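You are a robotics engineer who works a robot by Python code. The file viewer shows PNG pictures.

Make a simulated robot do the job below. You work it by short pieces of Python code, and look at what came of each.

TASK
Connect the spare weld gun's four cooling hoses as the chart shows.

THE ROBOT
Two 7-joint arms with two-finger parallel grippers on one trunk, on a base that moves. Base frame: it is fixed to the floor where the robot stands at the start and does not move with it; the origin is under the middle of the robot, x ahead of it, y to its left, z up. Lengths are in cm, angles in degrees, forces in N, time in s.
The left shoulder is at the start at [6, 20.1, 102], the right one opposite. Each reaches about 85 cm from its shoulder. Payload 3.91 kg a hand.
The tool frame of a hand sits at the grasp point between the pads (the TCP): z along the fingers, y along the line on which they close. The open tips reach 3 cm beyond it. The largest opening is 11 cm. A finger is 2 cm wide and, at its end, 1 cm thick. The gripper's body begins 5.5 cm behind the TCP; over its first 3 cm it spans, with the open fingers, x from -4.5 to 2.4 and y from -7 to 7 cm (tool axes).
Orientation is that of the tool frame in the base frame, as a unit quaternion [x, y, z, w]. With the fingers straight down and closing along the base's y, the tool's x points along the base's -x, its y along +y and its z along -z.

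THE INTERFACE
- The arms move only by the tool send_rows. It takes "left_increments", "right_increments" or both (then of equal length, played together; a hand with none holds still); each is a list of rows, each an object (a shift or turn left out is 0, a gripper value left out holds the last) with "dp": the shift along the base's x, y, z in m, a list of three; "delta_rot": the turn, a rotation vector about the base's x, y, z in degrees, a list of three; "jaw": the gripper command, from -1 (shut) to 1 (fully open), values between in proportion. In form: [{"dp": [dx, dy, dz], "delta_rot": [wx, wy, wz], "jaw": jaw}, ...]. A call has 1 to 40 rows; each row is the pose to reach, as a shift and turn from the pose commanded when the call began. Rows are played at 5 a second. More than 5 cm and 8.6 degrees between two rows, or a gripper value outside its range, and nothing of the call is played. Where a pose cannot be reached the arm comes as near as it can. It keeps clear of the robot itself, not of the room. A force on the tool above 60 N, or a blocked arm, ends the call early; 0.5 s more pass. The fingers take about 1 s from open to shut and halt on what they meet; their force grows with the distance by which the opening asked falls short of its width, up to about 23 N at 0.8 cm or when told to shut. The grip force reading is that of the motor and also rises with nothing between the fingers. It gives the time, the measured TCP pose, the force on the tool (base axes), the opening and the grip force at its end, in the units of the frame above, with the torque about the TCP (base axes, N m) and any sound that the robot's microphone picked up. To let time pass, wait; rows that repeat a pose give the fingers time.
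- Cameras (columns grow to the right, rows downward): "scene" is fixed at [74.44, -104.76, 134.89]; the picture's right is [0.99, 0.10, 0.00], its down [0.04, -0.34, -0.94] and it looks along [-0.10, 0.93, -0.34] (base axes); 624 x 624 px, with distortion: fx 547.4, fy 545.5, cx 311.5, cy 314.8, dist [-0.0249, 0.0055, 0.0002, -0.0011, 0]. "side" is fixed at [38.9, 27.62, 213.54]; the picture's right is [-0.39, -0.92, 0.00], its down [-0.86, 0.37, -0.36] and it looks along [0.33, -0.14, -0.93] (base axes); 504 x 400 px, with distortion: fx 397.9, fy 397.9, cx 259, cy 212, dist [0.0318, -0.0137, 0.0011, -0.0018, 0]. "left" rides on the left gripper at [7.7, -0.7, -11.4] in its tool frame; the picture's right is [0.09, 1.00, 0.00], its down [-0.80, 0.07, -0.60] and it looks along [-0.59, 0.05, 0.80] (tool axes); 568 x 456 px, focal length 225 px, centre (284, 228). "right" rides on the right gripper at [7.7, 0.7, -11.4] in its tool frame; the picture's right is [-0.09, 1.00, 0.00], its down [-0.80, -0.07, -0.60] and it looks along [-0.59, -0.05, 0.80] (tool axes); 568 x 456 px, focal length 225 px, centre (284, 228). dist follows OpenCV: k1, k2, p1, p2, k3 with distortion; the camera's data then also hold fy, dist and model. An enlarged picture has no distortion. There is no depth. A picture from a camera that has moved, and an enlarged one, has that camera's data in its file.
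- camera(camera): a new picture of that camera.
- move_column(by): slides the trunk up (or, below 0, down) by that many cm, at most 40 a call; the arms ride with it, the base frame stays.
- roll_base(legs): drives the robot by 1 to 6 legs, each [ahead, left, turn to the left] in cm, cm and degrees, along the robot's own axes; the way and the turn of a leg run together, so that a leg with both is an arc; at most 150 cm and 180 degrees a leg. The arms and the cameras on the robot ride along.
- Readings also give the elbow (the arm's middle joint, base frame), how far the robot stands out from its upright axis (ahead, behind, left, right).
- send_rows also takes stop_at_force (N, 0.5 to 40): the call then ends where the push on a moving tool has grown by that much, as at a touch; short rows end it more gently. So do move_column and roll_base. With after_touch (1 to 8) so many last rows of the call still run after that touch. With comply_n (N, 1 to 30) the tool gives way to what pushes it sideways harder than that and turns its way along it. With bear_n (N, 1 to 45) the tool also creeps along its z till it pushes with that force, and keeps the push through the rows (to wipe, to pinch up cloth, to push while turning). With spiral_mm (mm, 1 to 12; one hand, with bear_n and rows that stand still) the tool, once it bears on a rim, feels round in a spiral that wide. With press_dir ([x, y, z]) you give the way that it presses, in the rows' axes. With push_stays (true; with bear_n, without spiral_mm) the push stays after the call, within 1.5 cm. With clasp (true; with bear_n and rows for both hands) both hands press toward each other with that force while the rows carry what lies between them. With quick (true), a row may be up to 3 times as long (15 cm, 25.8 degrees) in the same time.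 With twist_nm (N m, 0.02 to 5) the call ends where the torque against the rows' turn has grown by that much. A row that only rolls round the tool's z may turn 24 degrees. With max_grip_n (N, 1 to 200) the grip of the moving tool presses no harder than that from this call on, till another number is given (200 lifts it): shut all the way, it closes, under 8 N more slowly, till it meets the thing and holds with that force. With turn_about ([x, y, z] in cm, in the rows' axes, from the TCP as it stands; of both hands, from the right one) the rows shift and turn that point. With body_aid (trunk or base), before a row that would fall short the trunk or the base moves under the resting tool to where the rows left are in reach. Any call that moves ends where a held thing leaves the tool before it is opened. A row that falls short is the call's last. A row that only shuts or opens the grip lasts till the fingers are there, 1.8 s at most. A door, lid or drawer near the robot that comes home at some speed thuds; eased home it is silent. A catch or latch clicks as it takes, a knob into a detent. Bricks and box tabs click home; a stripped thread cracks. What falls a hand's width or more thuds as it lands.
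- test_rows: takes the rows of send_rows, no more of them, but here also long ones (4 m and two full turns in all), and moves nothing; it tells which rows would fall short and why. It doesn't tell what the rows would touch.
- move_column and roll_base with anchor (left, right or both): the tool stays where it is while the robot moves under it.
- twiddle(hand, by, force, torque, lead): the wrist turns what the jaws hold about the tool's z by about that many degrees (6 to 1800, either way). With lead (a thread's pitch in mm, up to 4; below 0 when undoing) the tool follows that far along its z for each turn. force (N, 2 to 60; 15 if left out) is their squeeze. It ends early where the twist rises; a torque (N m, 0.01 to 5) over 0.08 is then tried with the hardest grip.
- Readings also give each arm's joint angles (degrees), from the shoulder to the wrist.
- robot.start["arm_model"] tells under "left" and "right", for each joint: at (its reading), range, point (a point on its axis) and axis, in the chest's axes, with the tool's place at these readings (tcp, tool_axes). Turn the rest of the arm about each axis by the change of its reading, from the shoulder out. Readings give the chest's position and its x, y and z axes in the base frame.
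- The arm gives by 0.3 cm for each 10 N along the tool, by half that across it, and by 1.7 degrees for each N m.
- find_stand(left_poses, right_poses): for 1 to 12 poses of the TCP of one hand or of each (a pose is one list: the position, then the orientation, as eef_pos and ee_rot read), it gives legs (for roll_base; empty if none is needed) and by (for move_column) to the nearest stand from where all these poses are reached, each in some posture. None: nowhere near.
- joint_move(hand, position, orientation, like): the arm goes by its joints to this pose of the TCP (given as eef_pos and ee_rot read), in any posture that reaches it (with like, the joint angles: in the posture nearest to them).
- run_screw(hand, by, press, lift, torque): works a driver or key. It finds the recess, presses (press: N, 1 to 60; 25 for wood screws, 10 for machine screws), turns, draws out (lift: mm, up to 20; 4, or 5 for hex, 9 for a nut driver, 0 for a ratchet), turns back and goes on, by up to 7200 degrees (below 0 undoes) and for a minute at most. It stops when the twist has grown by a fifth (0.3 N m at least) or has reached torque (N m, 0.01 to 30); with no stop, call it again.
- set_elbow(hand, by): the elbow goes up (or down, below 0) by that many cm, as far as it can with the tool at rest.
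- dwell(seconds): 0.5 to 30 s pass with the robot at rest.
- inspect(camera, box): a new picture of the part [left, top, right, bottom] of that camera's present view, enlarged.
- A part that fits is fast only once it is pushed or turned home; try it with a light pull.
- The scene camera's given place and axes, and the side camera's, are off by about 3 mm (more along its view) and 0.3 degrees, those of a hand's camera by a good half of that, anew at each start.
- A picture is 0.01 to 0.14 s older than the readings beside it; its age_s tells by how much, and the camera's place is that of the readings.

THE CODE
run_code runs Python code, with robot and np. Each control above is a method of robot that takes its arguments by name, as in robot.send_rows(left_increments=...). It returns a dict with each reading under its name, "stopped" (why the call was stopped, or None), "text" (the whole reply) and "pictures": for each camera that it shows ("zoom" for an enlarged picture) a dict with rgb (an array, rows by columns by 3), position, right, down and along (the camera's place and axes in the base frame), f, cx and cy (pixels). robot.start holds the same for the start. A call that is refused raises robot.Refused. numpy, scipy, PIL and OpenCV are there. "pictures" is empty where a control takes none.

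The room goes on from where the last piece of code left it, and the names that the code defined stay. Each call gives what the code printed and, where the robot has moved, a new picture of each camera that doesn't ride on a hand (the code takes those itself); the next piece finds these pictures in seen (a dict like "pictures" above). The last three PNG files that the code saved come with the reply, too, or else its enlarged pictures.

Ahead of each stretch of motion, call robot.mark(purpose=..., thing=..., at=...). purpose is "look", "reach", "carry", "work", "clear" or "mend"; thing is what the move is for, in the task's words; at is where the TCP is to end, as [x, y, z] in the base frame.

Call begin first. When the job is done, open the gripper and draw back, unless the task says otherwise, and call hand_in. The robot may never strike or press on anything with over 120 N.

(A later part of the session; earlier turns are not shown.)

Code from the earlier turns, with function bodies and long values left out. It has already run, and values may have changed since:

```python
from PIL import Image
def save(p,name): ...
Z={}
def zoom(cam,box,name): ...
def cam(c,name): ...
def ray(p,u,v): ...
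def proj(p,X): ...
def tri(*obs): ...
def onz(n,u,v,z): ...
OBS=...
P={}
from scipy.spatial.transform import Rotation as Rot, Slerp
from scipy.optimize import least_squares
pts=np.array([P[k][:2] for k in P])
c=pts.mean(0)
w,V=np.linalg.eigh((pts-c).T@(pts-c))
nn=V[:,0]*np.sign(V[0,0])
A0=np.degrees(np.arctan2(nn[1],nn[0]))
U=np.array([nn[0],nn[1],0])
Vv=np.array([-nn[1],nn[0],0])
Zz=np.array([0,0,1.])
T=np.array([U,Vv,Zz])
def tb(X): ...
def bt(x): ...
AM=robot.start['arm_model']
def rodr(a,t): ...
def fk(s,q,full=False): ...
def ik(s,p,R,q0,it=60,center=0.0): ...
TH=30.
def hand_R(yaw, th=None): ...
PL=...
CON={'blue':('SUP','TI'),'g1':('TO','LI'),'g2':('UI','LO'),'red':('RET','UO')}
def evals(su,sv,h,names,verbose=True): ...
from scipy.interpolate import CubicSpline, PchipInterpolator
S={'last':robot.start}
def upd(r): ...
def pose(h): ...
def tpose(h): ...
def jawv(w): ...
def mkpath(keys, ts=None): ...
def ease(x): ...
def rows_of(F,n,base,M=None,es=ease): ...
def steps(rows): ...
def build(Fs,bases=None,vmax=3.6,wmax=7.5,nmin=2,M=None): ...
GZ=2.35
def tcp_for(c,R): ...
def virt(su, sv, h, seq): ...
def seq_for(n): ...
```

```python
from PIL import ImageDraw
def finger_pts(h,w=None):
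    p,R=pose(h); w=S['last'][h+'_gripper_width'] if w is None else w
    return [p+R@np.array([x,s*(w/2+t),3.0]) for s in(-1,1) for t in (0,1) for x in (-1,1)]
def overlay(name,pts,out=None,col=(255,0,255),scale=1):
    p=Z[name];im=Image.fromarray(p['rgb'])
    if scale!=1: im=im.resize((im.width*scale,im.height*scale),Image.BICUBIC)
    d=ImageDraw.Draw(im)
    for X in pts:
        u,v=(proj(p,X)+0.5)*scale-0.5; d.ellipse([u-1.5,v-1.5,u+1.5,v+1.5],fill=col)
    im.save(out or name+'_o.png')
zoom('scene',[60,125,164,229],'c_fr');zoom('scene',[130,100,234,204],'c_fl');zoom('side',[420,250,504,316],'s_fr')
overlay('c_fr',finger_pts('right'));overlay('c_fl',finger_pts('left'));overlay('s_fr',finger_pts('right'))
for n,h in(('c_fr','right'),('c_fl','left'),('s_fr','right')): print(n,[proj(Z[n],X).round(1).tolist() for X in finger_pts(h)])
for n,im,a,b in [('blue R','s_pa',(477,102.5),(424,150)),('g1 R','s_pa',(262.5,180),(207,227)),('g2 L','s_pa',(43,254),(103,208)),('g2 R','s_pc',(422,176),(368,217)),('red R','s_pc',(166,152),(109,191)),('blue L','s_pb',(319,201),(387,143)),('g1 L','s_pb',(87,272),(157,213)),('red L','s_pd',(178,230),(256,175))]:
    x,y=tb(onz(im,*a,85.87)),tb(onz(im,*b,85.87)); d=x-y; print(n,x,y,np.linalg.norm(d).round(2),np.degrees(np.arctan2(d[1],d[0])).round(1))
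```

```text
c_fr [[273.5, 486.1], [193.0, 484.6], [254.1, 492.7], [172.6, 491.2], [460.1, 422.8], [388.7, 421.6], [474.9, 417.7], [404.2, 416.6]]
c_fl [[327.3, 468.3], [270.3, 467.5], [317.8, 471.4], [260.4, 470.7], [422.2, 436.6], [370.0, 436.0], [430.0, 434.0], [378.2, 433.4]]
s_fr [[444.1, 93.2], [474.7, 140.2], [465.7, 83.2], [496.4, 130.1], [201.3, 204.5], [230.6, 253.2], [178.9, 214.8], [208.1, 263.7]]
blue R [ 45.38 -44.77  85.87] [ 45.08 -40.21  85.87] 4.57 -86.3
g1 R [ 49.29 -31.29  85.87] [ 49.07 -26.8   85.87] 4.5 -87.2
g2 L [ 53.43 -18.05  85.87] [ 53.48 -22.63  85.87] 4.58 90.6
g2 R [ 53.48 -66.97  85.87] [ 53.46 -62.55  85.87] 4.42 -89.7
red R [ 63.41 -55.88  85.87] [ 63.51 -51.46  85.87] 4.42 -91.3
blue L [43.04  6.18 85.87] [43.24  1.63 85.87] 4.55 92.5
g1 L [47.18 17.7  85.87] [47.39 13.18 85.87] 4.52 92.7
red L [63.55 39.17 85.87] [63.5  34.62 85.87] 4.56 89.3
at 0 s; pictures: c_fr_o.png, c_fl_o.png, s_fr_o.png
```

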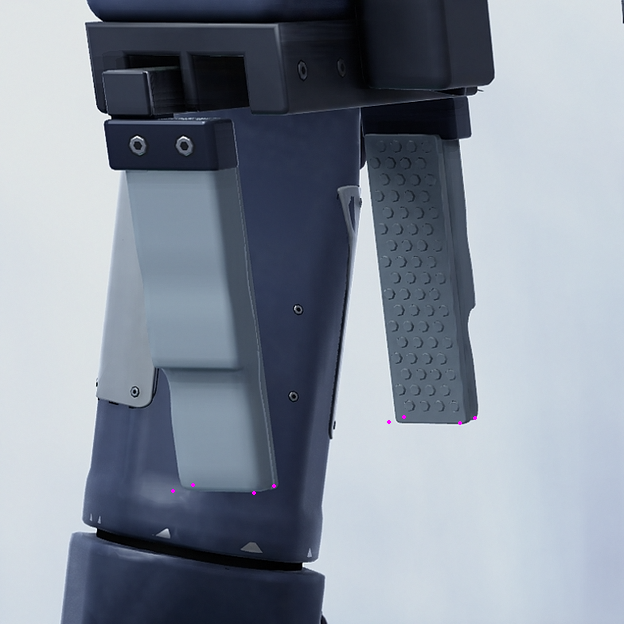

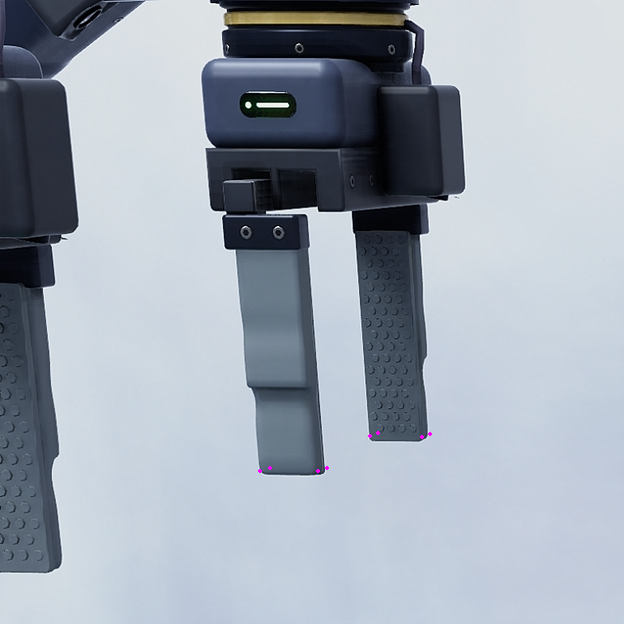

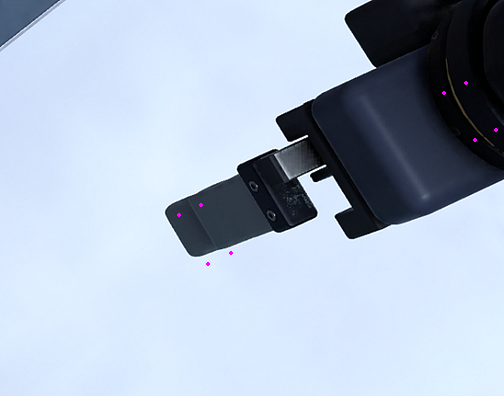

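```python
def show(r,hs=('left','right')):
    upd(r); print('t',r.get('t'),'stopped:',r.get('stopped'))
    for h in hs:
        if h+'_eef_pos' not in r: continue
        p,R=tpose(h); d=-R[:,0]*np.cos(np.radians(TH))+R[:,2]*np.sin(np.radians(TH))
        print(h,'tcp',p,'c',p+GZ*R[:,2],'yaw %.1f pitch %.1f'%(np.degrees(np.arctan2(d[1],d[0])),np.degrees(np.arcsin(d[2]))),'F',T@np.array(r[h+'_contact_force']),'w',r[h+'_gripper_width'],'g',r[h+'_grasp_force'],'elbow',tb(r[h+'_elbow']).round(0),'q',np.round(r[h+'_joint angles']))
    known=('t:','left_','right_','trunk travel','robot x','stands out','chest ')
    for l in r['text'].split('\n'):
        if not l.startswith(known): print('  >',l)
    return r
D=bt([13.5,-12,0]);a=np.radians(A0)/2
leg=np.array([[np.cos(a),np.sin(a)],[-np.sin(a),np.cos(a)]])@D[:2]
RL=hand_R(92.5);RR=hand_R(-86.3)
robot.mark(purpose='reach',thing='blue hose',at=list(bt(tcp_for([42.55,3.4,86],RL))))
r=show(robot.roll_base(legs=[[float(leg[0]),float(leg[1]),float(A0)]]))
print(r['text'])
```

```text
t 1.9 stopped: None
left tcp [ 49.76  -1.46 125.91] c [ 49.75  -1.46 123.56] yaw -0.1 pitch -30.1 F [0.16 0.68 0.1 ] w 11.03 g 0.1 elbow [ 25.  14. 135.] q [-44.  14.  -7.  66. -15. 112.  32.]
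right tcp [ 50.37 -37.43 125.88] c [ 50.36 -37.43 123.53] yaw 0.1 pitch -30.2 F [0.46 0.2  0.8 ] w 11.01 g 0.0 elbow [ 22. -43. 134.] q [-11.   5.   9.  67. -21. 114.  12.]
t: 1.9
left_eef_pos: [48.84, 9.62, 125.91]
left_ee_rot: [-0.111, 0.994, 0.0, -0.001]
left_contact_force: [0.0, 0.7, 0.1]
left_wrist_torque: [0.0, 0.02, -0.03]
left_gripper_width: 11.03
left_grasp_force: 0.1
left_joint angles: [-43.9, 13.5, -7.0, 66.0, -15.4, 112.2, 32.5]
left_elbow: [21.3, 19.06, 135.02]
right_eef_pos: [57.42, -25.32, 125.88]
right_ee_rot: [-0.112, 0.994, 0.0, -0.002]
right_contact_force: [0.4, 0.3, 0.8]
right_wrist_torque: [-0.01, 0.02, -0.01]
right_gripper_width: 11.01
right_grasp_force: 0.0
right_joint angles: [-11.2, 4.8, 8.7, 66.8, -21.4, 114.1, 12.0]
right_elbow: [31.19, -37.42, 134.09]
trunk travel left (down, up): [-46.4, 12.6]
robot x, y, heading: [15.75, -9.08, 12.9]
stands out: [41.4, 28.7, 34.1, 38.3]
chest position: [15.94, -8.98, 101.94]
chest axes: [[0.9749, 0.2225, -0.0015], [-0.2225, 0.9749, 0.0005], [0.0016, -0.0001, 1.0]]
at 2 s; pictures: scene, side
```

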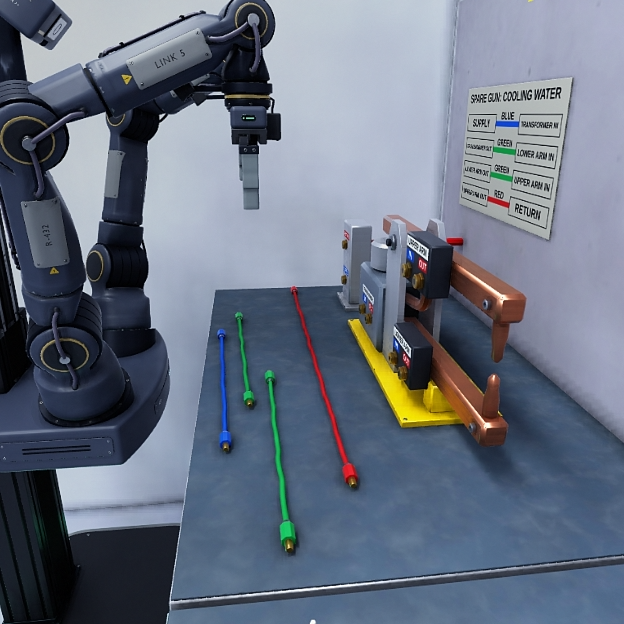

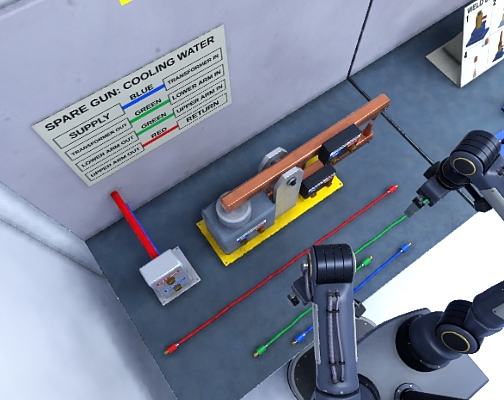

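```python
def go(keys,ts=None,vmax=3.6,wmax=7.5,nmin=2,test=True,tail=0,**kw):
    Fs={}
    for h,ks in keys.items():
        p,R=CMD.get(h) or tpose(h)
        j0=JAW[h]
        ks=[(p,R,j0)]+[(k[0],k[1],k[2] if len(k)>2 and k[2] is not None else None) for k in ks]
        for i in range(1,len(ks)):
            if ks[i][2] is None: ks[i]=(ks[i][0],ks[i][1],ks[i-1][2])
        if all(k[2]==j0 for k in ks): ks=[(k[0],k[1],None) for k in ks]
        t=ts.get(h) if isinstance(ts,dict) else ts
        Fs[h]=mkpath(ks,t)
    d=build(Fs,bases={h:CMD.get(h) for h in keys},vmax=vmax,wmax=wmax,nmin=nmin)
    for k in d: d[k]=d[k]+[dict(d[k][-1])]*tail
    if test:
        t=robot.test_rows(**d)['text']
        if 'every row is in reach' not in t or test=='only':
            print('TEST:',t,len(list(d.values())[0]),'rows'); return None
    r=robot.send_rows(**d,**kw)
    for h,F in Fs.items():
        p,R,j=F(1.0)
        if j is not None: JAW[h]=j
        CMD[h]=None if (r['stopped'] or 'bear_n' in kw or 'comply_n' in kw) else (p,R)
    print(len(list(d.values())[0]),'rows')
    return show(r,tuple(keys))
CMD={};JAW={'left':1.0,'right':1.0}
cL=np.array([42.55,3.4,85.9]);cR=np.array([44.65,-42.45,85.9])
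preL=tcp_for(cL,RL)-4.5*RL[:,2];preR=tcp_for(cR,RR)-4.5*RR[:,2]
robot.mark(purpose='reach',thing='blue hose',at=list(bt(tcp_for(cL,RL))))
r=go({'left':[(preL,RL,jawv(4.0))],'right':[(preR,RR,jawv(4.0))]})
cam('left','L1');cam('right','R1')
```

```text
17 rows
t 7.1 stopped: None
left tcp [42.82 -0.2  91.72] c [42.78  0.99 89.69] yaw 92.7 pitch 0.2 F [ 1.   -0.12  0.5 ] w 4.0 g 0.1 elbow [ 30.   4. 134.] q [-53.  32. -16. 124. -32.  64. 155.]
right tcp [ 44.12 -39.05  91.61] c [ 44.19 -40.23  89.58] yaw -86.4 pitch 0.1 F [ 0.16  0.68 -0.2 ] w 4.0 g 0.1 elbow [ 28. -42. 133.] q [ -8.  15.   7. 134. -59.  63. 145.]
  > left joints allow a turn about the tool's z of: [360.0, -50.0]
  > right joints allow a turn about the tool's z of: [30.0, -320.0]
at 7 s; pictures: scene, side, L1.png, R1.png
```

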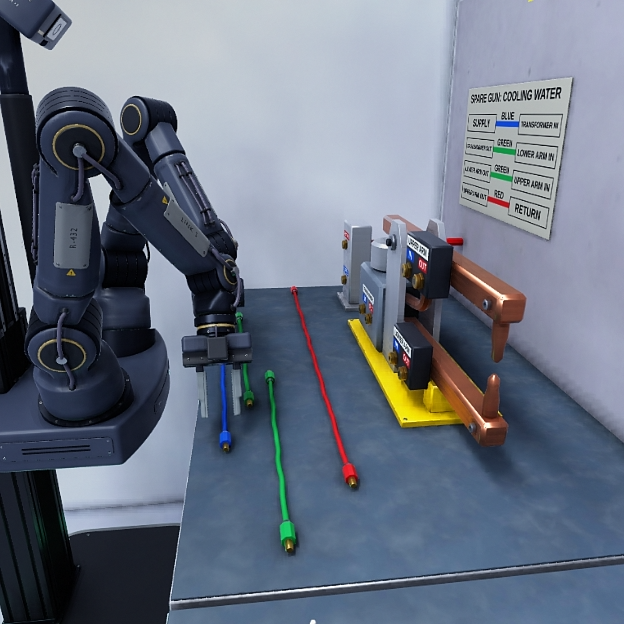

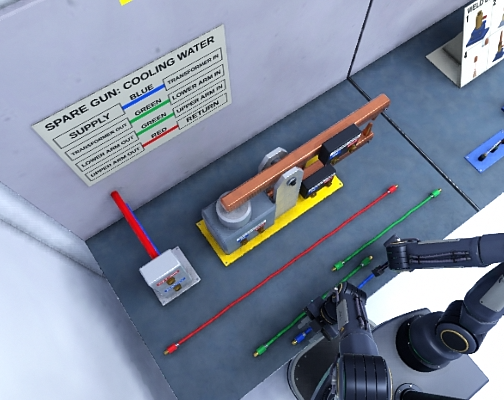

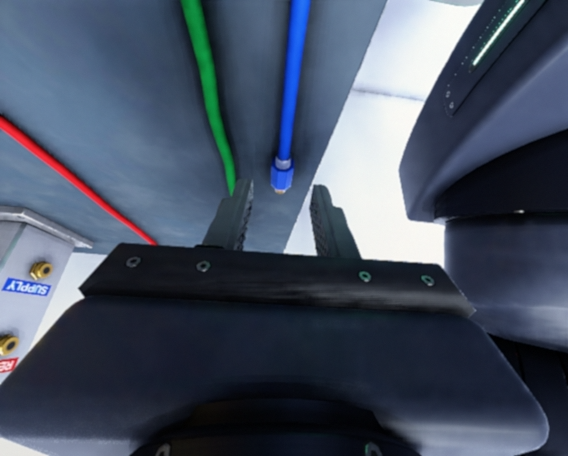

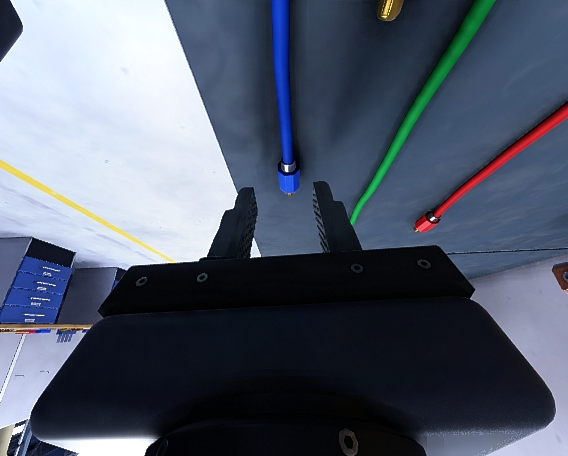

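```python
SL=2.6;SR=1.0/np.cos(np.pi/8);ST=1.3
def plug_lines(c,d,up=Zz):
    d=np.array(d,float);d/=np.linalg.norm(d);s=np.cross(up,d);s/=np.linalg.norm(s);w=np.cross(d,s)
    an=np.radians(22.5+45*np.arange(9));ring=lambda x,r:[c+x*d+r*(np.cos(a)*s+np.sin(a)*w) for a in an]
    return [ring(-SL/2,SR),ring(SL/2,SR),ring(SL/2+ST,0.4)]
def draw(name,lines,out=None,flip=False,pts=()):
    p=Z[name];im=Image.fromarray(p['rgb']);d=ImageDraw.Draw(im)
    for L in lines:
        d.line([tuple(proj(p,bt(X))) for X in L],fill=(255,255,0),width=1)
    for X in pts:
        u,v=proj(p,X); d.ellipse([u-1.5,v-1.5,u+1.5,v+1.5],fill=(255,0,255))
    if flip: im=im.rotate(180)
    im.save(out or name+'_o.png')
def dirv(yaw,pitch=0): 
    y,p=np.radians([yaw,pitch]);return np.array([np.cos(y)*np.cos(p),np.sin(y)*np.cos(p),np.sin(p)])
zoom('left',[236,140,331,216],'L1z');zoom('right',[236,140,331,216],'R1z');zoom('scene',[175,365,279,469],'c1z')
draw('L1z',plug_lines(cL,dirv(92.5)),pts=finger_pts('left'));draw('R1z',plug_lines(cR,dirv(-86.3)),pts=finger_pts('right'));draw('c1z',plug_lines(cR,dirv(-86.3)),pts=finger_pts('right'))
```

```text
at 7 s; pictures: L1z_o.png, R1z_o.png, c1z_o.png
```

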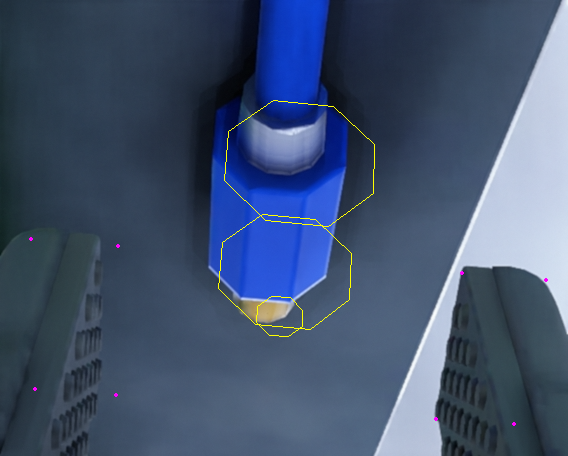

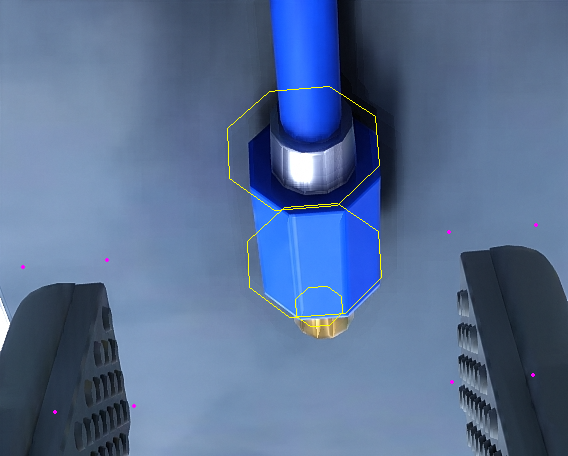

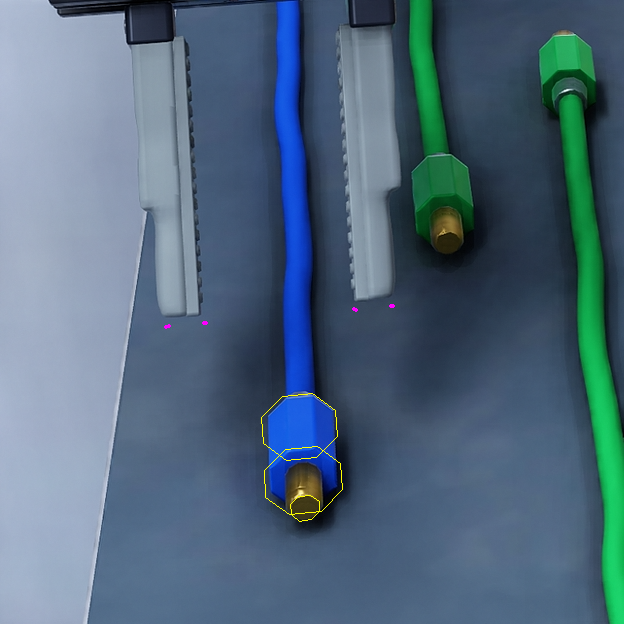

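```python
GZ=2.6
def err(h):
    return (CMD[h][0]-tpose(h)[0]) if CMD.get(h) else np.zeros(3)
cL=np.array([42.6,3.5,85.9]);cR=np.array([44.65,-42.55,85.9])
d={}
for h,c,R in(('left',cL,RL),('right',cR,RR)):
    p0=CMD[h][0];g=tcp_for(c,R)+err(h)
    pts=[p0+(g+[0,0,0.5]-p0)*s for s in np.linspace(0,1,9)[1:]]+[g+[0,0,z] for z in (0.3,0.15,0.05,-0.05,-0.15,-0.25,-0.35,-0.45)]
    d[h+'_increments']=[{'dp':list(bt(p-p0)/100)} for p in pts]
    d[h+'_increments'].append({'dp':list(np.array(d[h+'_increments'][-1]['dp'])+[0,0,0.001])})
r=robot.send_rows(**d,stop_at_force=2.5,after_touch=1);CMD={};show(r)
zoom('scene',[175,385,279,489],'c2z');zoom('left',[236,140,331,216],'L2z');zoom('right',[236,140,331,216],'R2z')
```

```text
t 11.8 stopped: None
left tcp [42.33  2.44 88.31] c [42.27  3.74 86.06] yaw 92.5 pitch 0.0 F [ 0.11  0.49 -0.6 ] w 4.0 g 0.1 elbow [ 32.   3. 133.] q [-51.  35. -18. 129. -36.  56. 156.]
right tcp [ 44.7  -41.15  88.38] c [ 44.78 -42.45  86.13] yaw -86.4 pitch 0.1 F [ 0.04  0.2  -0.3 ] w 4.0 g 0.0 elbow [ 31. -43. 132.] q [ -4.  20.   3. 135. -68.  57. 148.]
  > left joints allow a turn about the tool's z of: [360.0, -90.0]
  > right joints allow a turn about the tool's z of: [20.0, -320.0]
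  > a touch in row 16; it went on from row 17
at 12 s; pictures: scene, side, c2z.png, L2z.png, R2z.png
```

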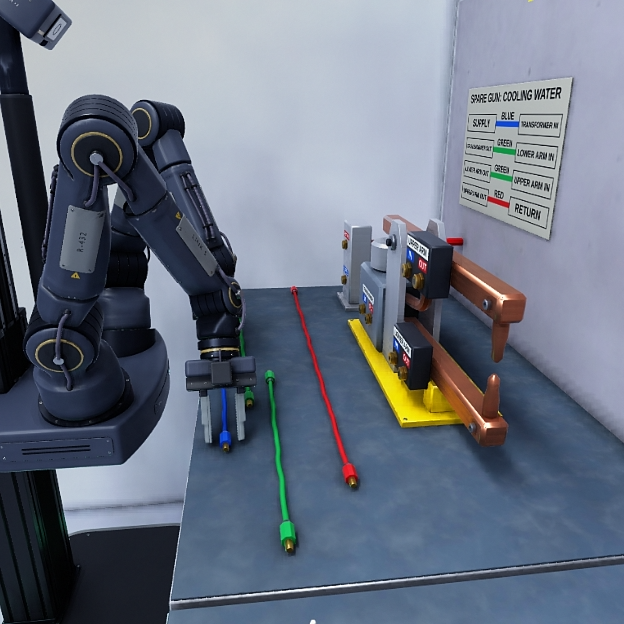

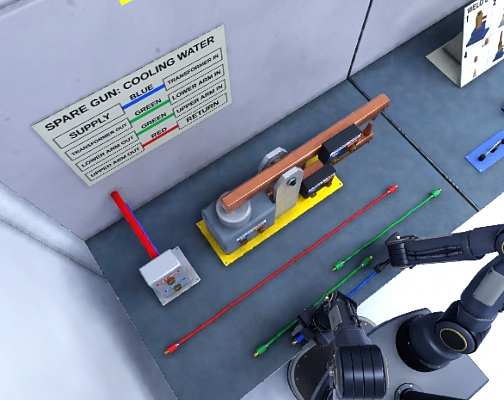

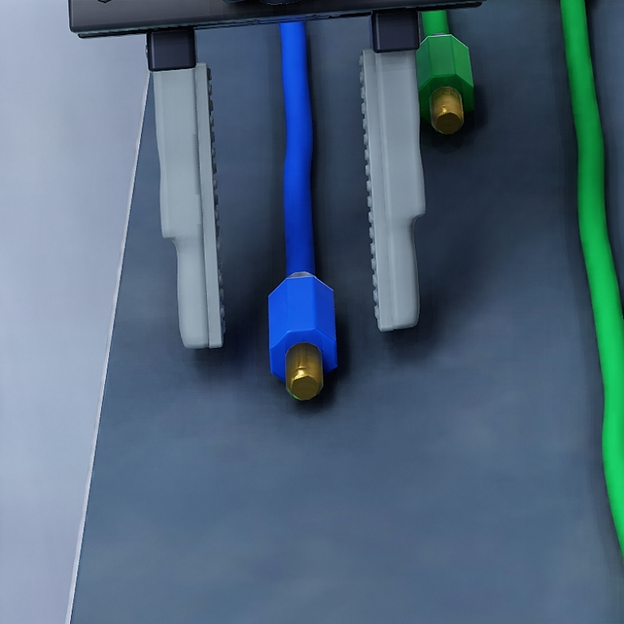

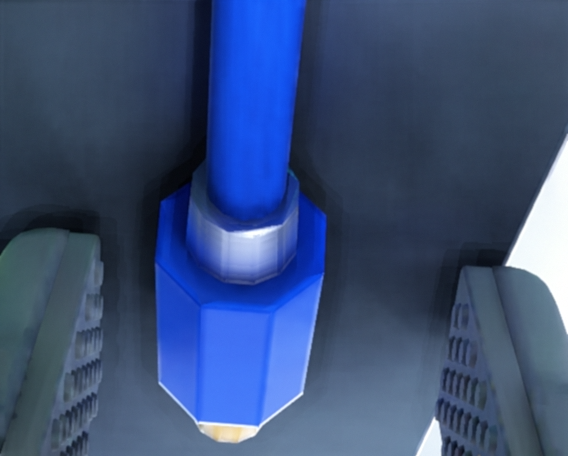

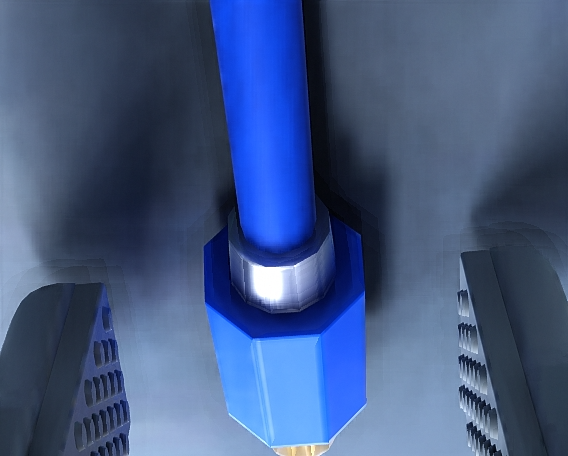

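```python
def camof(n):
    p=Z[n]['position']
    if np.linalg.norm(p-Z['scene0']['position'])<0.1: return 'scene'
    if np.linalg.norm(p-Z['side0']['position'])<0.1: return 'side'
    return 'left' if n[0]=='L' else 'right'
CAL={k:np.zeros(6) for k in('scene','side','left','right')}
def calp(n,cal=None):
    p=Z[n];x=(cal or CAL)[camof(n)];Rc=np.array([p['right'],p['down'],p['along']]).T
    q={k:v for k,v in p.items() if k!='rgb'};q['position']=p['position']+Rc@x[:3];R2=Rc@Rot.from_rotvec(x[3:],degrees=True).as_matrix()
    q['right'],q['down'],q['along']=R2.T;return q
def corner(c,yaw,pitch,roll,x,k,sr):
    # k: octagon corner index, angle 22.5+45k from the plug's left (s) toward up
    d=dirv(yaw,pitch);s=np.cross(Zz,d);s/=np.linalg.norm(s);w=np.cross(d,s);a=np.radians(22.5+45*k+roll)
    return c+x*d+sr*(np.cos(a)*s+np.sin(a)*w)
HP={}  # hand pose (bench frame) and opening by picture
HP['L2z']=(*tpose('left'),4.0);HP['R2z']=(*tpose('right'),4.0);HP['c2z']=HP['R2z']
def startpose(h): 
    r=robot.start;return T@np.array(r[h+'_eef_pos']),T@Rot.from_quat(r[h+'_ee_rot']).as_matrix(),11.0
HP['c_fr']=startpose('right');HP['c_fl']=startpose('left')
HP['c1z']=(np.array([44.12,-39.05,91.61]),HP['R2z'][1],4.0)
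# in hand pictures the plug's left (s) is the picture's right
PO={'R':[('R2z',-1,2,250,338),('R2z',-1,1,320,335),('R2z',-1,3,205,302),('R2z',-1,0,364,293),('R2z',-1,4,204,246),('R2z',-1,7,361,234),('R2z',1,2,270,446),('R2z',1,1,329,443),('R2z',1,3,228,414),('R2z',1,0,366,403),
 ('R1z',-1,3,250,184),('R1z',-1,0,381,175),('R1z',-1,4,249,141),('R1z',-1,2,284,211),('R1z',-1,1,340,208),('R1z',1,3,260,290),('R1z',1,0,378,283),
 ('c2z',-1,2,286,277),('c2z',-1,1,313,276),('c2z',-1,3,269,293),('c2z',-1,0,333,290)],
 'L':[('L2z',-1,2,200,307),('L2z',-1,1,273,311),('L2z',-1,3,156,262),('L2z',-1,0,325,273),('L2z',-1,4,160,201),('L2z',-1,7,326,214),('L2z',1,2,197,423),('L2z',1,1,259,426),('L2z',1,3,159,383),('L2z',1,0,303,393),
 ('L1z',-1,3,213,155),('L1z',-1,0,346,165),('L1z',-1,4,216,109),('L1z',-1,7,347,118),('L1z',1,2,241,299),('L1z',1,1,293,301),('L1z',1,3,209,267),('L1z',1,0,326,276)]}
TIP={'R':[('c2z',305,388),('s_pa',477,102.5)],'L':[('s_pb',319,201)]}
CEN={'R':[('s_pa',447.5,128)],'L':[('s_pb',358,168),('c_p1',159,204)]}
# finger inner tip corners: picture, side (tool y sign), x sign, pixel
FO=[('L2z',-1,1,100,235),('L2z',1,1,464,267),('R2z',-1,1,104,284),('R2z',1,1,461,252),('c_fr',1,1,397,422),('c_fr',1,-1,461,423),('c_fl',1,1,372,441),('c_fl',1,-1,422,441),('c2z',-1,-1,222,347),('c2z',1,-1,379,331),('c1z',-1,-1,199,315),('c1z',1,-1,355,300)]
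def unpack(x):
    cal={k:x[6*i:6*i+6] for i,k in enumerate(('scene','side','left','right'))}
    return cal,{'L':x[24:29],'R':x[29:34]},x[34:40]
def res0(x):
    cal,pl,(sl,sr,st,fw,fz,fo)=unpack(x);out=[];C={}
    def pr(n,X):
        if n not in C:C[n]=calp(n,cal)
        return proj(C[n],bt(X))
    for k in cal:
        sg=np.array([.3,.3,.5,.3,.3,.3]) if k in('scene','side') else np.array([.17,.17,.25,.17,.17,.17]); out+=list(cal[k]/sg)
    for k in 'LR':
        c=pl[k][:3];y=pl[k][3];ro=pl[k][4]
        for n,e,i,u,v in PO[k]: out+=list((pr(n,corner(c,y,0,ro,e*sl/2,i,sr))-[u,v])/2.5)
        for n,u,v in TIP[k]: out+=list((pr(n,c+(sl/2+st)*dirv(y))-[u,v])/1.5)
        for n,u,v in CEN[k]: out+=list((pr(n,c)-[u,v])/1.5)
        out.append(ro/5)
    out.append((pl['L'][2]-pl['R'][2])/0.03)
    for n,sy,sx,u,v in FO:
        p,R,w=HP[n];out+=list((pr(n,p+R@[sx*fw,sy*(w/2+fo),fz])-[u,v])/3)
    out+=[(fz-3)/.1,(fw-.9)/.1,fo/.1]
    for k,o in OBS.items():
        (n1,u1,v1),(n2,u2,v2)=o
        a,b=ray(calp(n1,cal),u1,v1),ray(calp(n2,cal),u2,v2);nn=np.cross(a[1],b[1]);out.append((a[0]-b[0])@nn/np.linalg.norm(nn)/0.06)
    return np.array(out)
x0=np.r_[np.zeros(24),cL,92.5,0,cR,-86.3,0,2.6,0.97,1.3,0.9,3,0]
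s=least_squares(res0,x0,loss='soft_l1');cal,pl,g=unpack(s.x);print(cal,pl,g,np.abs(s.fun).max(),np.sqrt((s.fun**2).mean()))
CAL.update(cal)
for h,k in(('left','L'),('right','R')):
    p,R=tpose(h);print(h,'plug in tool',R.T@(pl[k][:3]-p),'plug - c',pl[k][:3]-p-GZ*R[:,2])
def tric(*obs):
    A=np.zeros((3,3));b=np.zeros(3);R=[]
    for n,u,v in obs:
        o,d=ray(calp(n),u,v); M=np.eye(3)-np.outer(d,d); A+=M;b+=M@o;R.append((o,d))
    X=np.linalg.solve(A,b)
    return tb(X),[round(float(np.linalg.norm(np.cross(X-o,d))),2) for o,d in R]
for k,o in OBS.items(): print(k,tric(*o))
```

```text
{'scene': array([-0.05,  0.01, -0.63,  0.02,  0.14, -0.19]), 'side': array([ 0.05,  0.07, -0.27, -0.03,  0.13,  0.06]), 'left': array([-0.21,  0.14,  0.28, -0.16,  0.63,  0.12]), 'right': array([ 0.09, -0.1 , -0.25,  0.07, -0.05, -0.02])} {'L': array([42.78,  3.47, 85.8 , 93.07, -0.42]), 'R': array([ 44.82, -42.49,  85.79, -87.26,   0.29])} [2.6  0.96 1.32 0.92 3.   0.1 ] 3.7187756909127114 0.6490107153057505
left plug in tool [ 0.38 -0.5   2.68] plug - c [ 0.51 -0.27 -0.26]
right plug in tool [0.13 0.04 2.92] plug - c [ 0.04 -0.05 -0.34]
RET (array([ 75.45,  25.27, 101.97]), [0.0, 0.0])
SUP (array([75.46, 25.29, 91.94]), [0.01, 0.01])
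TI (array([75.44,  0.57, 91.92]), [0.0, 0.0])
TO (array([75.44, -6.09, 91.94]), [0.01, 0.01])
LI (array([ 75.39, -27.53,  91.95]), [0.03, 0.03])
LO (array([ 75.4 , -34.19,  91.95]), [0.01, 0.01])
UI (array([ 75.36, -32.52, 110.52]), [0.0, 0.0])
UO (array([ 75.37, -39.18, 110.52]), [0.01, 0.01])
at 12 s; pictures: none, as the robot has not moved
```

```python
d={}
for h,dp in(('left',[0.42,-0.15,-0.18]),('right',[0.03,-0.03,-0.26])):
    v=list(bt(dp)/100)
    d[h+'_increments']=[{'dp':list(np.array(v)*0.6),'jaw':jawv(3.5)},{'dp':v,'jaw':jawv(2.8)},{'dp':v,'jaw':-1.0}]
    JAW[h]=-1.0
r=show(robot.send_rows(**d))
zoom('scene',[175,385,279,489],'c3z');zoom('left',[236,150,331,226],'L3z');zoom('right',[236,150,331,226],'R3z')
```

```text
t 13.0 stopped: None
left tcp [42.84  2.24 88.2 ] c [42.78  3.54 85.95] yaw 92.5 pitch -0.0 F [ 1.07 -1.17  0.5 ] w 1.65 g 22.6 elbow [ 32.   3. 133.] q [-50.  36. -18. 128. -36.  56. 156.]
right tcp [ 44.81 -41.21  88.19] c [ 44.9  -42.51  85.94] yaw -86.5 pitch 0.1 F [-0.18  0.55  0.9 ] w 1.67 g 23.1 elbow [ 31. -42. 132.] q [ -4.  20.   2. 135. -69.  56. 149.]
  > left joints allow a turn about the tool's z of: [360.0, -100.0]
  > right joints allow a turn about the tool's z of: [20.0, -320.0]
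at 13 s; pictures: scene, side, c3z.png, L3z.png, R3z.png
```

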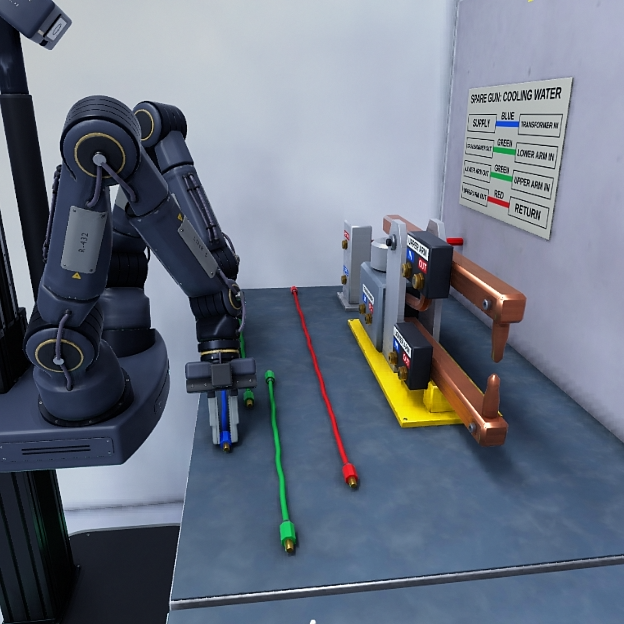

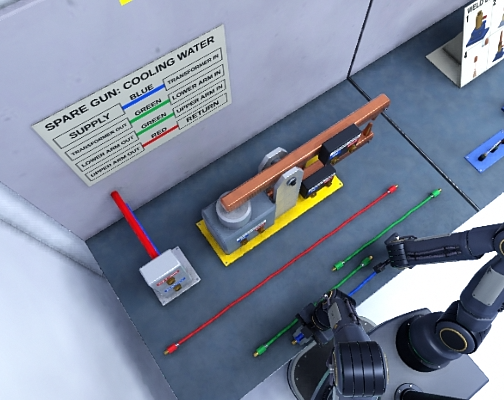

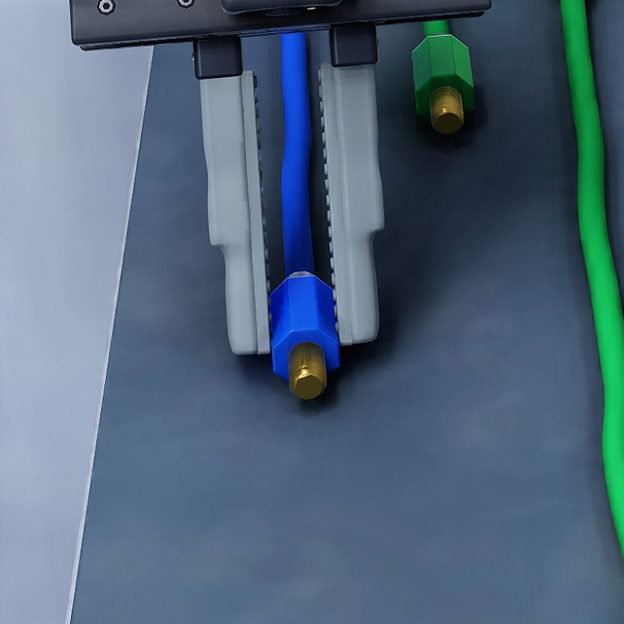

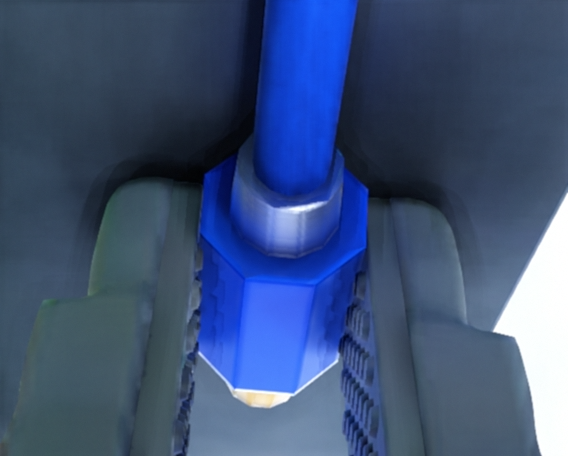

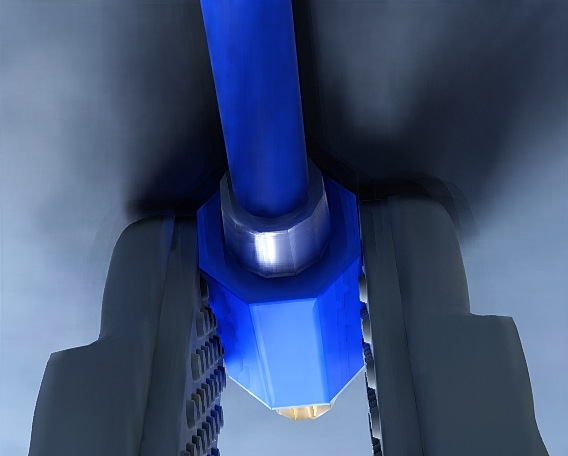

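```python
PT={k:tric(*o)[0] for k,o in OBS.items()}
OFF={'left':np.array([0.1,0,2.72]),'right':np.array([0.07,0,2.73])}
def tcp_h(h,c,R): return np.array(c,float)-R@OFF[h]
def cnow(h):
    p,R=tpose(h);return p+R@OFF[h]
def carry_keys(Lc,endL,endR,zs,us,yaw0,vs=None,psis=(3,25,55,82,90)):
    c0L,c0R=cnow('left'),cnow('right');m0=(c0L+c0R)/2;m1=(endL+endR)/2;Lf=Lc-4.2
    K={'left':[],'right':[]};n=len(psis)
    vs=vs or (0.02,0.2,0.6,0.95,1)
    for i,ps in enumerate(psis):
        a=np.radians(ps);dd=Lf*np.sin(a)/a+4.2*np.cos(a)-0.6
        dd+=(ps/90)**2*((endL[1]-endR[1])-(Lf*2/np.pi-0.6))
        v=m0[1]+(m1[1]-m0[1])*vs[i];w=1-ps/90
        for h,sg,c0,e in(('left',1,c0L,endL),('right',-1,c0R,endR)):
            c=np.array([us[i]+w*(c0[0]-m0[0]),v+sg*dd/2,zs[i]]) if i<n-1 else e
            R=hand_R(yaw0[h]*w);K[h].append((tcp_h(h,c,R),R))
    return K
eL=PT['SUP']-[4.6,0,0];eR=PT['TI']-[4.6,0,0]
K=carry_keys(45.9,eL,eR,zs=(93,98,98,94,0),us=(44.5,50,59,67,0),yaw0={'left':92.5,'right':-86.5})
robot.mark(purpose='carry',thing='blue hose',at=list(bt(K['left'][-1][0])))
r=go(K,ts=[0,0.16,0.36,0.62,0.87,1],vmax=3.2,wmax=6)
if r:
    zoom('left',[236,160,331,236],'L4z');zoom('right',[236,160,331,236],'R4z');zoom('scene',[300,240,404,344],'c4z')
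```

```text
31 rows
t 15.0 stopped: stopped in row 8 (left hand): the held thing left the tool; the commanded pose is now the measured one
left tcp [43.34  2.44 95.  ] c [43.35  3.74 92.75] yaw 90.0 pitch 0.0 F [-0.24 -0.15 -1.3 ] w 0.0 g 18.8 elbow [ 28.   8. 135.] q [-53.  24. -18. 124. -35.  69. 148.]
right tcp [ 45.23 -40.33  94.78] c [ 45.37 -41.62  92.53] yaw -83.5 pitch -0.1 F [-0.87 -0.21 -0.2 ] w 1.67 g 22.8 elbow [ 25. -43. 134.] q [ -7.   9.   6. 132. -57.  66. 134.]
  > left joints allow a turn about the tool's z of: [360.0, -50.0]
  > right joints allow a turn about the tool's z of: [40.0, -310.0]
  > stopped in row 8 (left hand): the held thing left the tool; the commanded pose is now the measured one
at 15 s; pictures: scene, side, L4z.png, R4z.png, c4z.png
```

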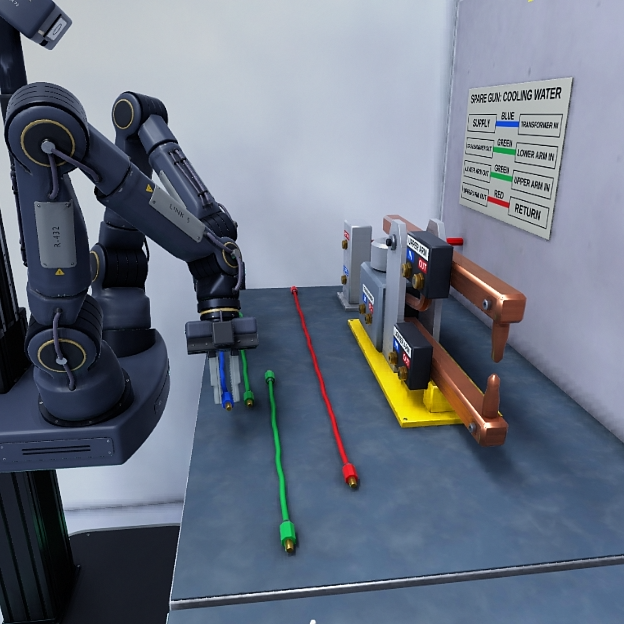

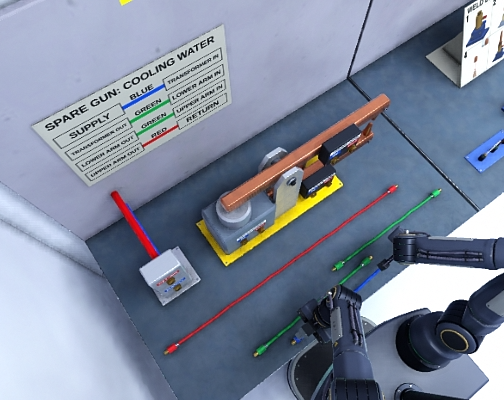

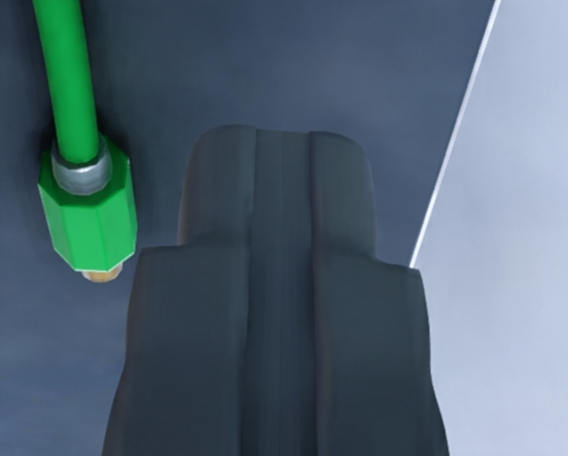

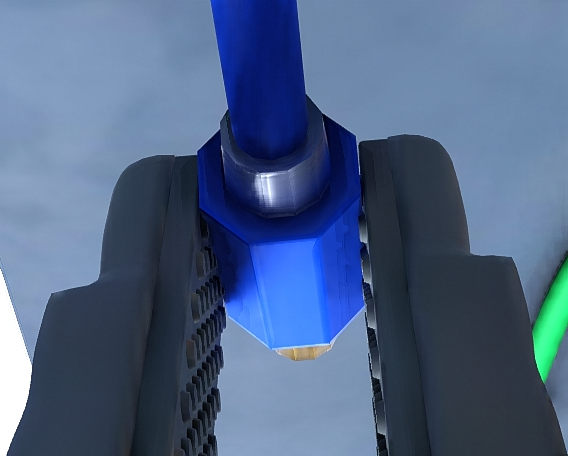

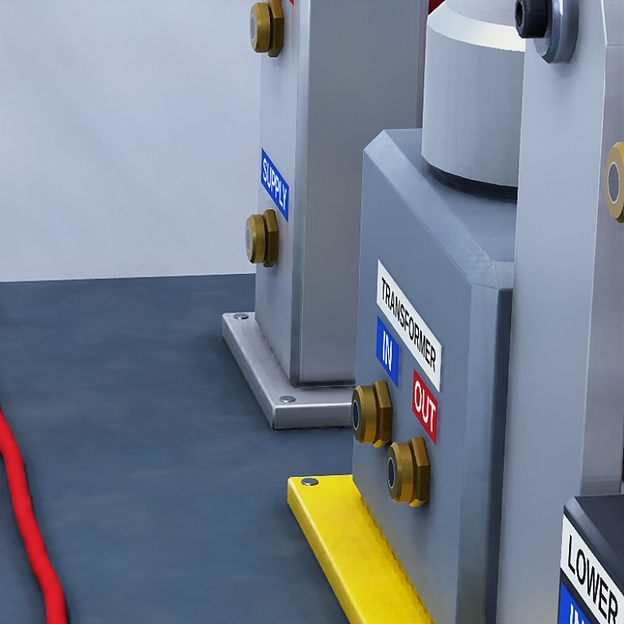

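```python
cam('left','L5');cam('right','R5');zoom('side',[255,290,345,362],'s5z')
```

```text
at 15 s; pictures: L5.png, R5.png, s5z.png
```

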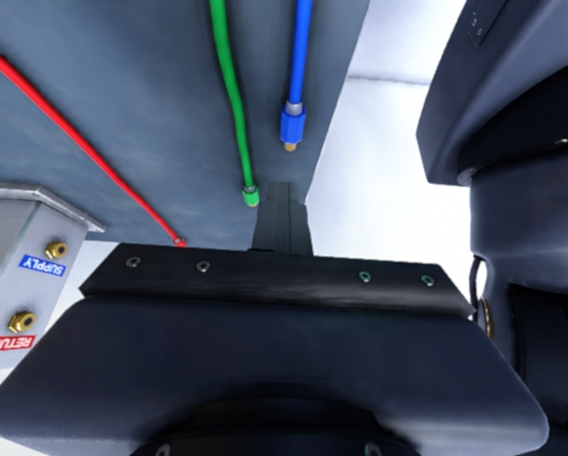

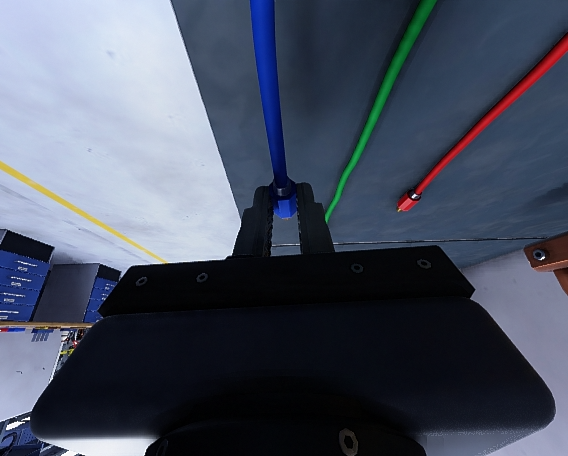

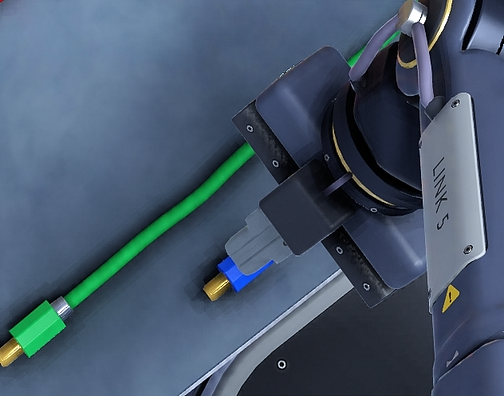

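```python
SL=2.6;SR=0.96;ST=1.32
def drawc(name,lines,out=None,pts=()):
    p=calp(name);im=Image.fromarray(Z[name]['rgb']);d=ImageDraw.Draw(im)
    for L in lines: d.line([tuple(proj(p,bt(X))) for X in L],fill=(255,255,0),width=1)
    for X in pts:
        u,v=proj(p,bt(X)); d.ellipse([u-1.5,v-1.5,u+1.5,v+1.5],fill=(255,0,255))
    im.save(out or name+'_o.png')
def onzc(n,u,v,z):
    o,d=ray(calp(n),u,v); return tb(o+d*(z-o[2])/d[2])
zoom('left',[245,85,340,161],'L5z')
print(onzc('s5z',210,295,85.8),onzc('L5',292.5,127,85.8))
```

```text
[42.79  6.26 85.8 ] [43.05  4.12 85.8 ]
at 15 s; pictures: L5z.png
```

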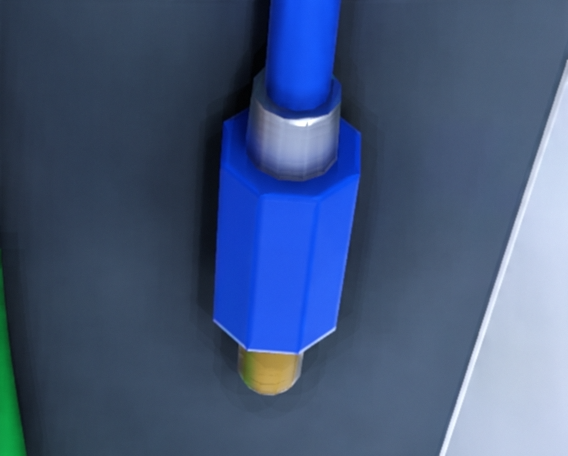

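```python
ORD=[(-1,2),(-1,1),(-1,3),(-1,0),(-1,4),(-1,7),(1,2),(1,1),(1,3),(1,0)]
def fitplug(name,px,c0,yaw0,z=None,tips=(),sp=5.,sz=0.05,verbose=True):
    cp=calp(name)
    def f(x):
        c=x[:3];out=[]
        for (e,i),q in zip(ORD,px):
            if q is not None: out+=list((proj(cp,bt(corner(c,x[3],x[4],x[5],e*SL/2,i,SR)))-q)/2)
        for n,u,v in tips: out+=list((proj(calp(n),bt(c+(SL/2+ST)*dirv(x[3],x[4])))-[u,v])/1.5)
        if z is not None: out.append((c[2]-z)/sz)
        out+=[x[4]/sp,x[5]/15]
        return out
    s=least_squares(f,np.r_[c0,yaw0,0,0])
    if verbose: print(name,'c',s.x[:3],'yaw,pitch,roll',s.x[3:],'rms',np.sqrt(np.mean(np.square(s.fun))).round(2))
    return s.x
px=[(262,195),(317,198),(222,162),(359,174),(223,121),(361,133),(248,350),(299,353),(214,320),(336,329)]
x=fitplug('L5z',px,cL,92,z=85.8,tips=[('s5z',210,295)],sp=1)
x2=fitplug('L5z',px,cL,92)
# the two earlier grasps, in the tool frame
for n,h,px,p,yaw in (('L3z','left',[(244,279),(316,285),(200,234),(366,245),(204,173),(368,191),(234,389),(294,393),(198,351),(339,361)],np.array([42.84,2.24,88.2]),92.5),('R3z','right',[(248,302),(316,298),(198,266),(362,252),(197,208),(357,192),(273,409),(329,405),(227,376),(365,365)],np.array([44.81,-41.21,88.19]),-86.5)):
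    y=fitplug(n,px,p+[0,0,-2.3],yaw,z=85.8,sp=1); print(hand_R(yaw).T@(y[:3]-p))
```

```text
L5z c [43.1   3.76 85.82] yaw,pitch,roll [92.44  0.33  0.98] rms 0.71
L5z c [43.1   3.81 85.77] yaw,pitch,roll [92.11  0.65  0.54] rms 0.39
L3z c [42.78  3.54 85.81] yaw,pitch,roll [93.14  0.02  0.88] rms 0.57
[0.07 0.   2.72]
R3z c [ 44.87 -42.31  85.82] yaw,pitch,roll [-86.34   0.19  -0.31] rms 0.55
[ 0.23 -0.    2.6 ]
at 15 s; pictures: none, as the robot has not moved
```

```python
THH={'left':25.,'right':30.}
def pdir(h):
    R=tpose(h)[1];t=np.radians(THH[h]);return -R[:,0]*np.cos(t)+R[:,2]*np.sin(t)
def show(r,hs=('left','right')):
    upd(r); print('t',r.get('t'),'stopped:',r.get('stopped'))
    for h in hs:
        if h+'_eef_pos' not in r: continue
        p,R=tpose(h); d=pdir(h)
        print(h,'tcp',p,'c',cnow(h),'yaw %.1f pitch %.1f'%(np.degrees(np.arctan2(d[1],d[0])),np.degrees(np.arcsin(d[2]))),'F',T@np.array(r[h+'_contact_force']),'w',r[h+'_gripper_width'],'g',r[h+'_grasp_force'],'elbow',tb(r[h+'_elbow']).round(0),'q',np.round(r[h+'_joint angles']))
    known=('t:','left_','right_','trunk travel','robot x','stands out','chest ','left joints allow','right joints allow')
    for l in r['text'].split('\n'):
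        if not l.startswith(known): print('  >',l)
    return r
OFF['left']=np.array([0,0,2.52]);OFF['right']=np.array([0.15,0,2.66])
def close_on(targets):
    d={}
    for h,c in targets.items():
        dp=np.array(c)-cnow(h);v=bt(dp)/100;print(h,'last step',dp)
        d[h+'_increments']=[{'dp':list(v*0.7),'jaw':jawv(3.3)},{'dp':list(v),'jaw':jawv(2.6)},{'dp':list(v),'jaw':-1.0}]
        JAW[h]=-1.0;CMD[h]=None
    return show(robot.send_rows(**d),tuple(targets))
c=np.array([43.0,3.75,85.8]);R=hand_R(92.4,25)
robot.mark(purpose='mend',thing='blue hose',at=list(bt(tcp_h('left',c,R))))
CMD={}
r=go({'left':[(tcp_h('left',c+[0,-0.2,3.5],R),R,jawv(4.0)),(tcp_h('left',c+[0,0,0.4],R),R,jawv(4.0))]},ts=[0,0.55,1],nmin=8)
zoom('left',[236,150,331,226],'L6z')
```

```text
8 rows
t 17.1 stopped: None
left tcp [43.09  2.72 88.39] c [43.05  3.79 86.11] yaw 92.1 pitch 0.2 F [ 0.54 -0.33  0.5 ] w 3.95 g 0.0 elbow [ 31.   5. 133.] q [-48.  32. -19. 129. -36.  52. 152.]
at 17 s; pictures: scene, side, L6z.png
```

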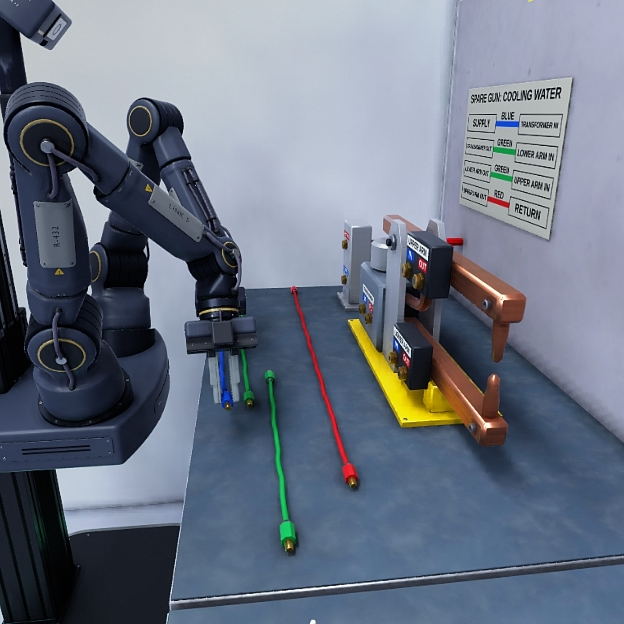

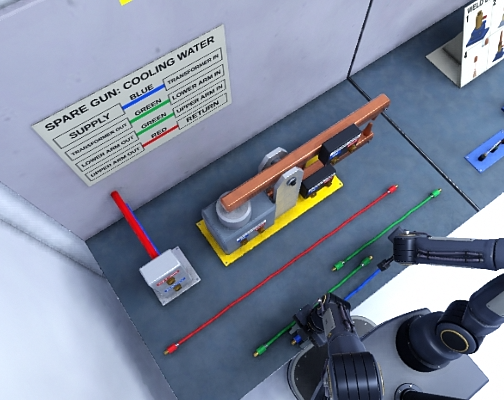

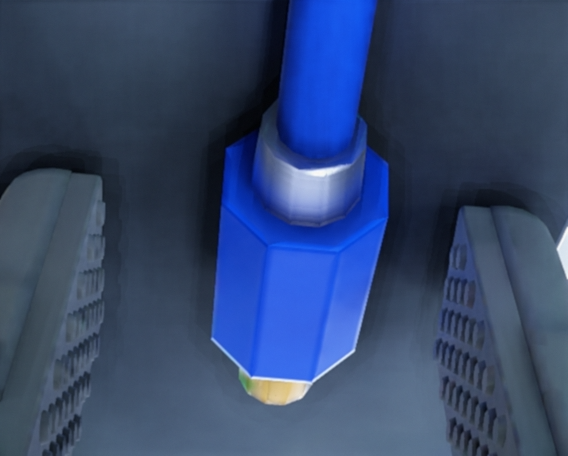

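```python
r=close_on({'left':[42.87,3.72,85.74]})
zoom('left',[236,150,331,226],'L7z')
```

```text
left last step [-0.18 -0.07 -0.37]
t 18.1 stopped: None
left tcp [42.92  2.45 88.12] c [42.88  3.52 85.84] yaw 92.2 pitch 0.3 F [0.31 0.03 1.9 ] w 1.67 g 23.4 elbow [ 32.   4. 134.] q [-49.  32. -19. 129. -36.  52. 153.]
at 18 s; pictures: scene, side, L7z.png
```

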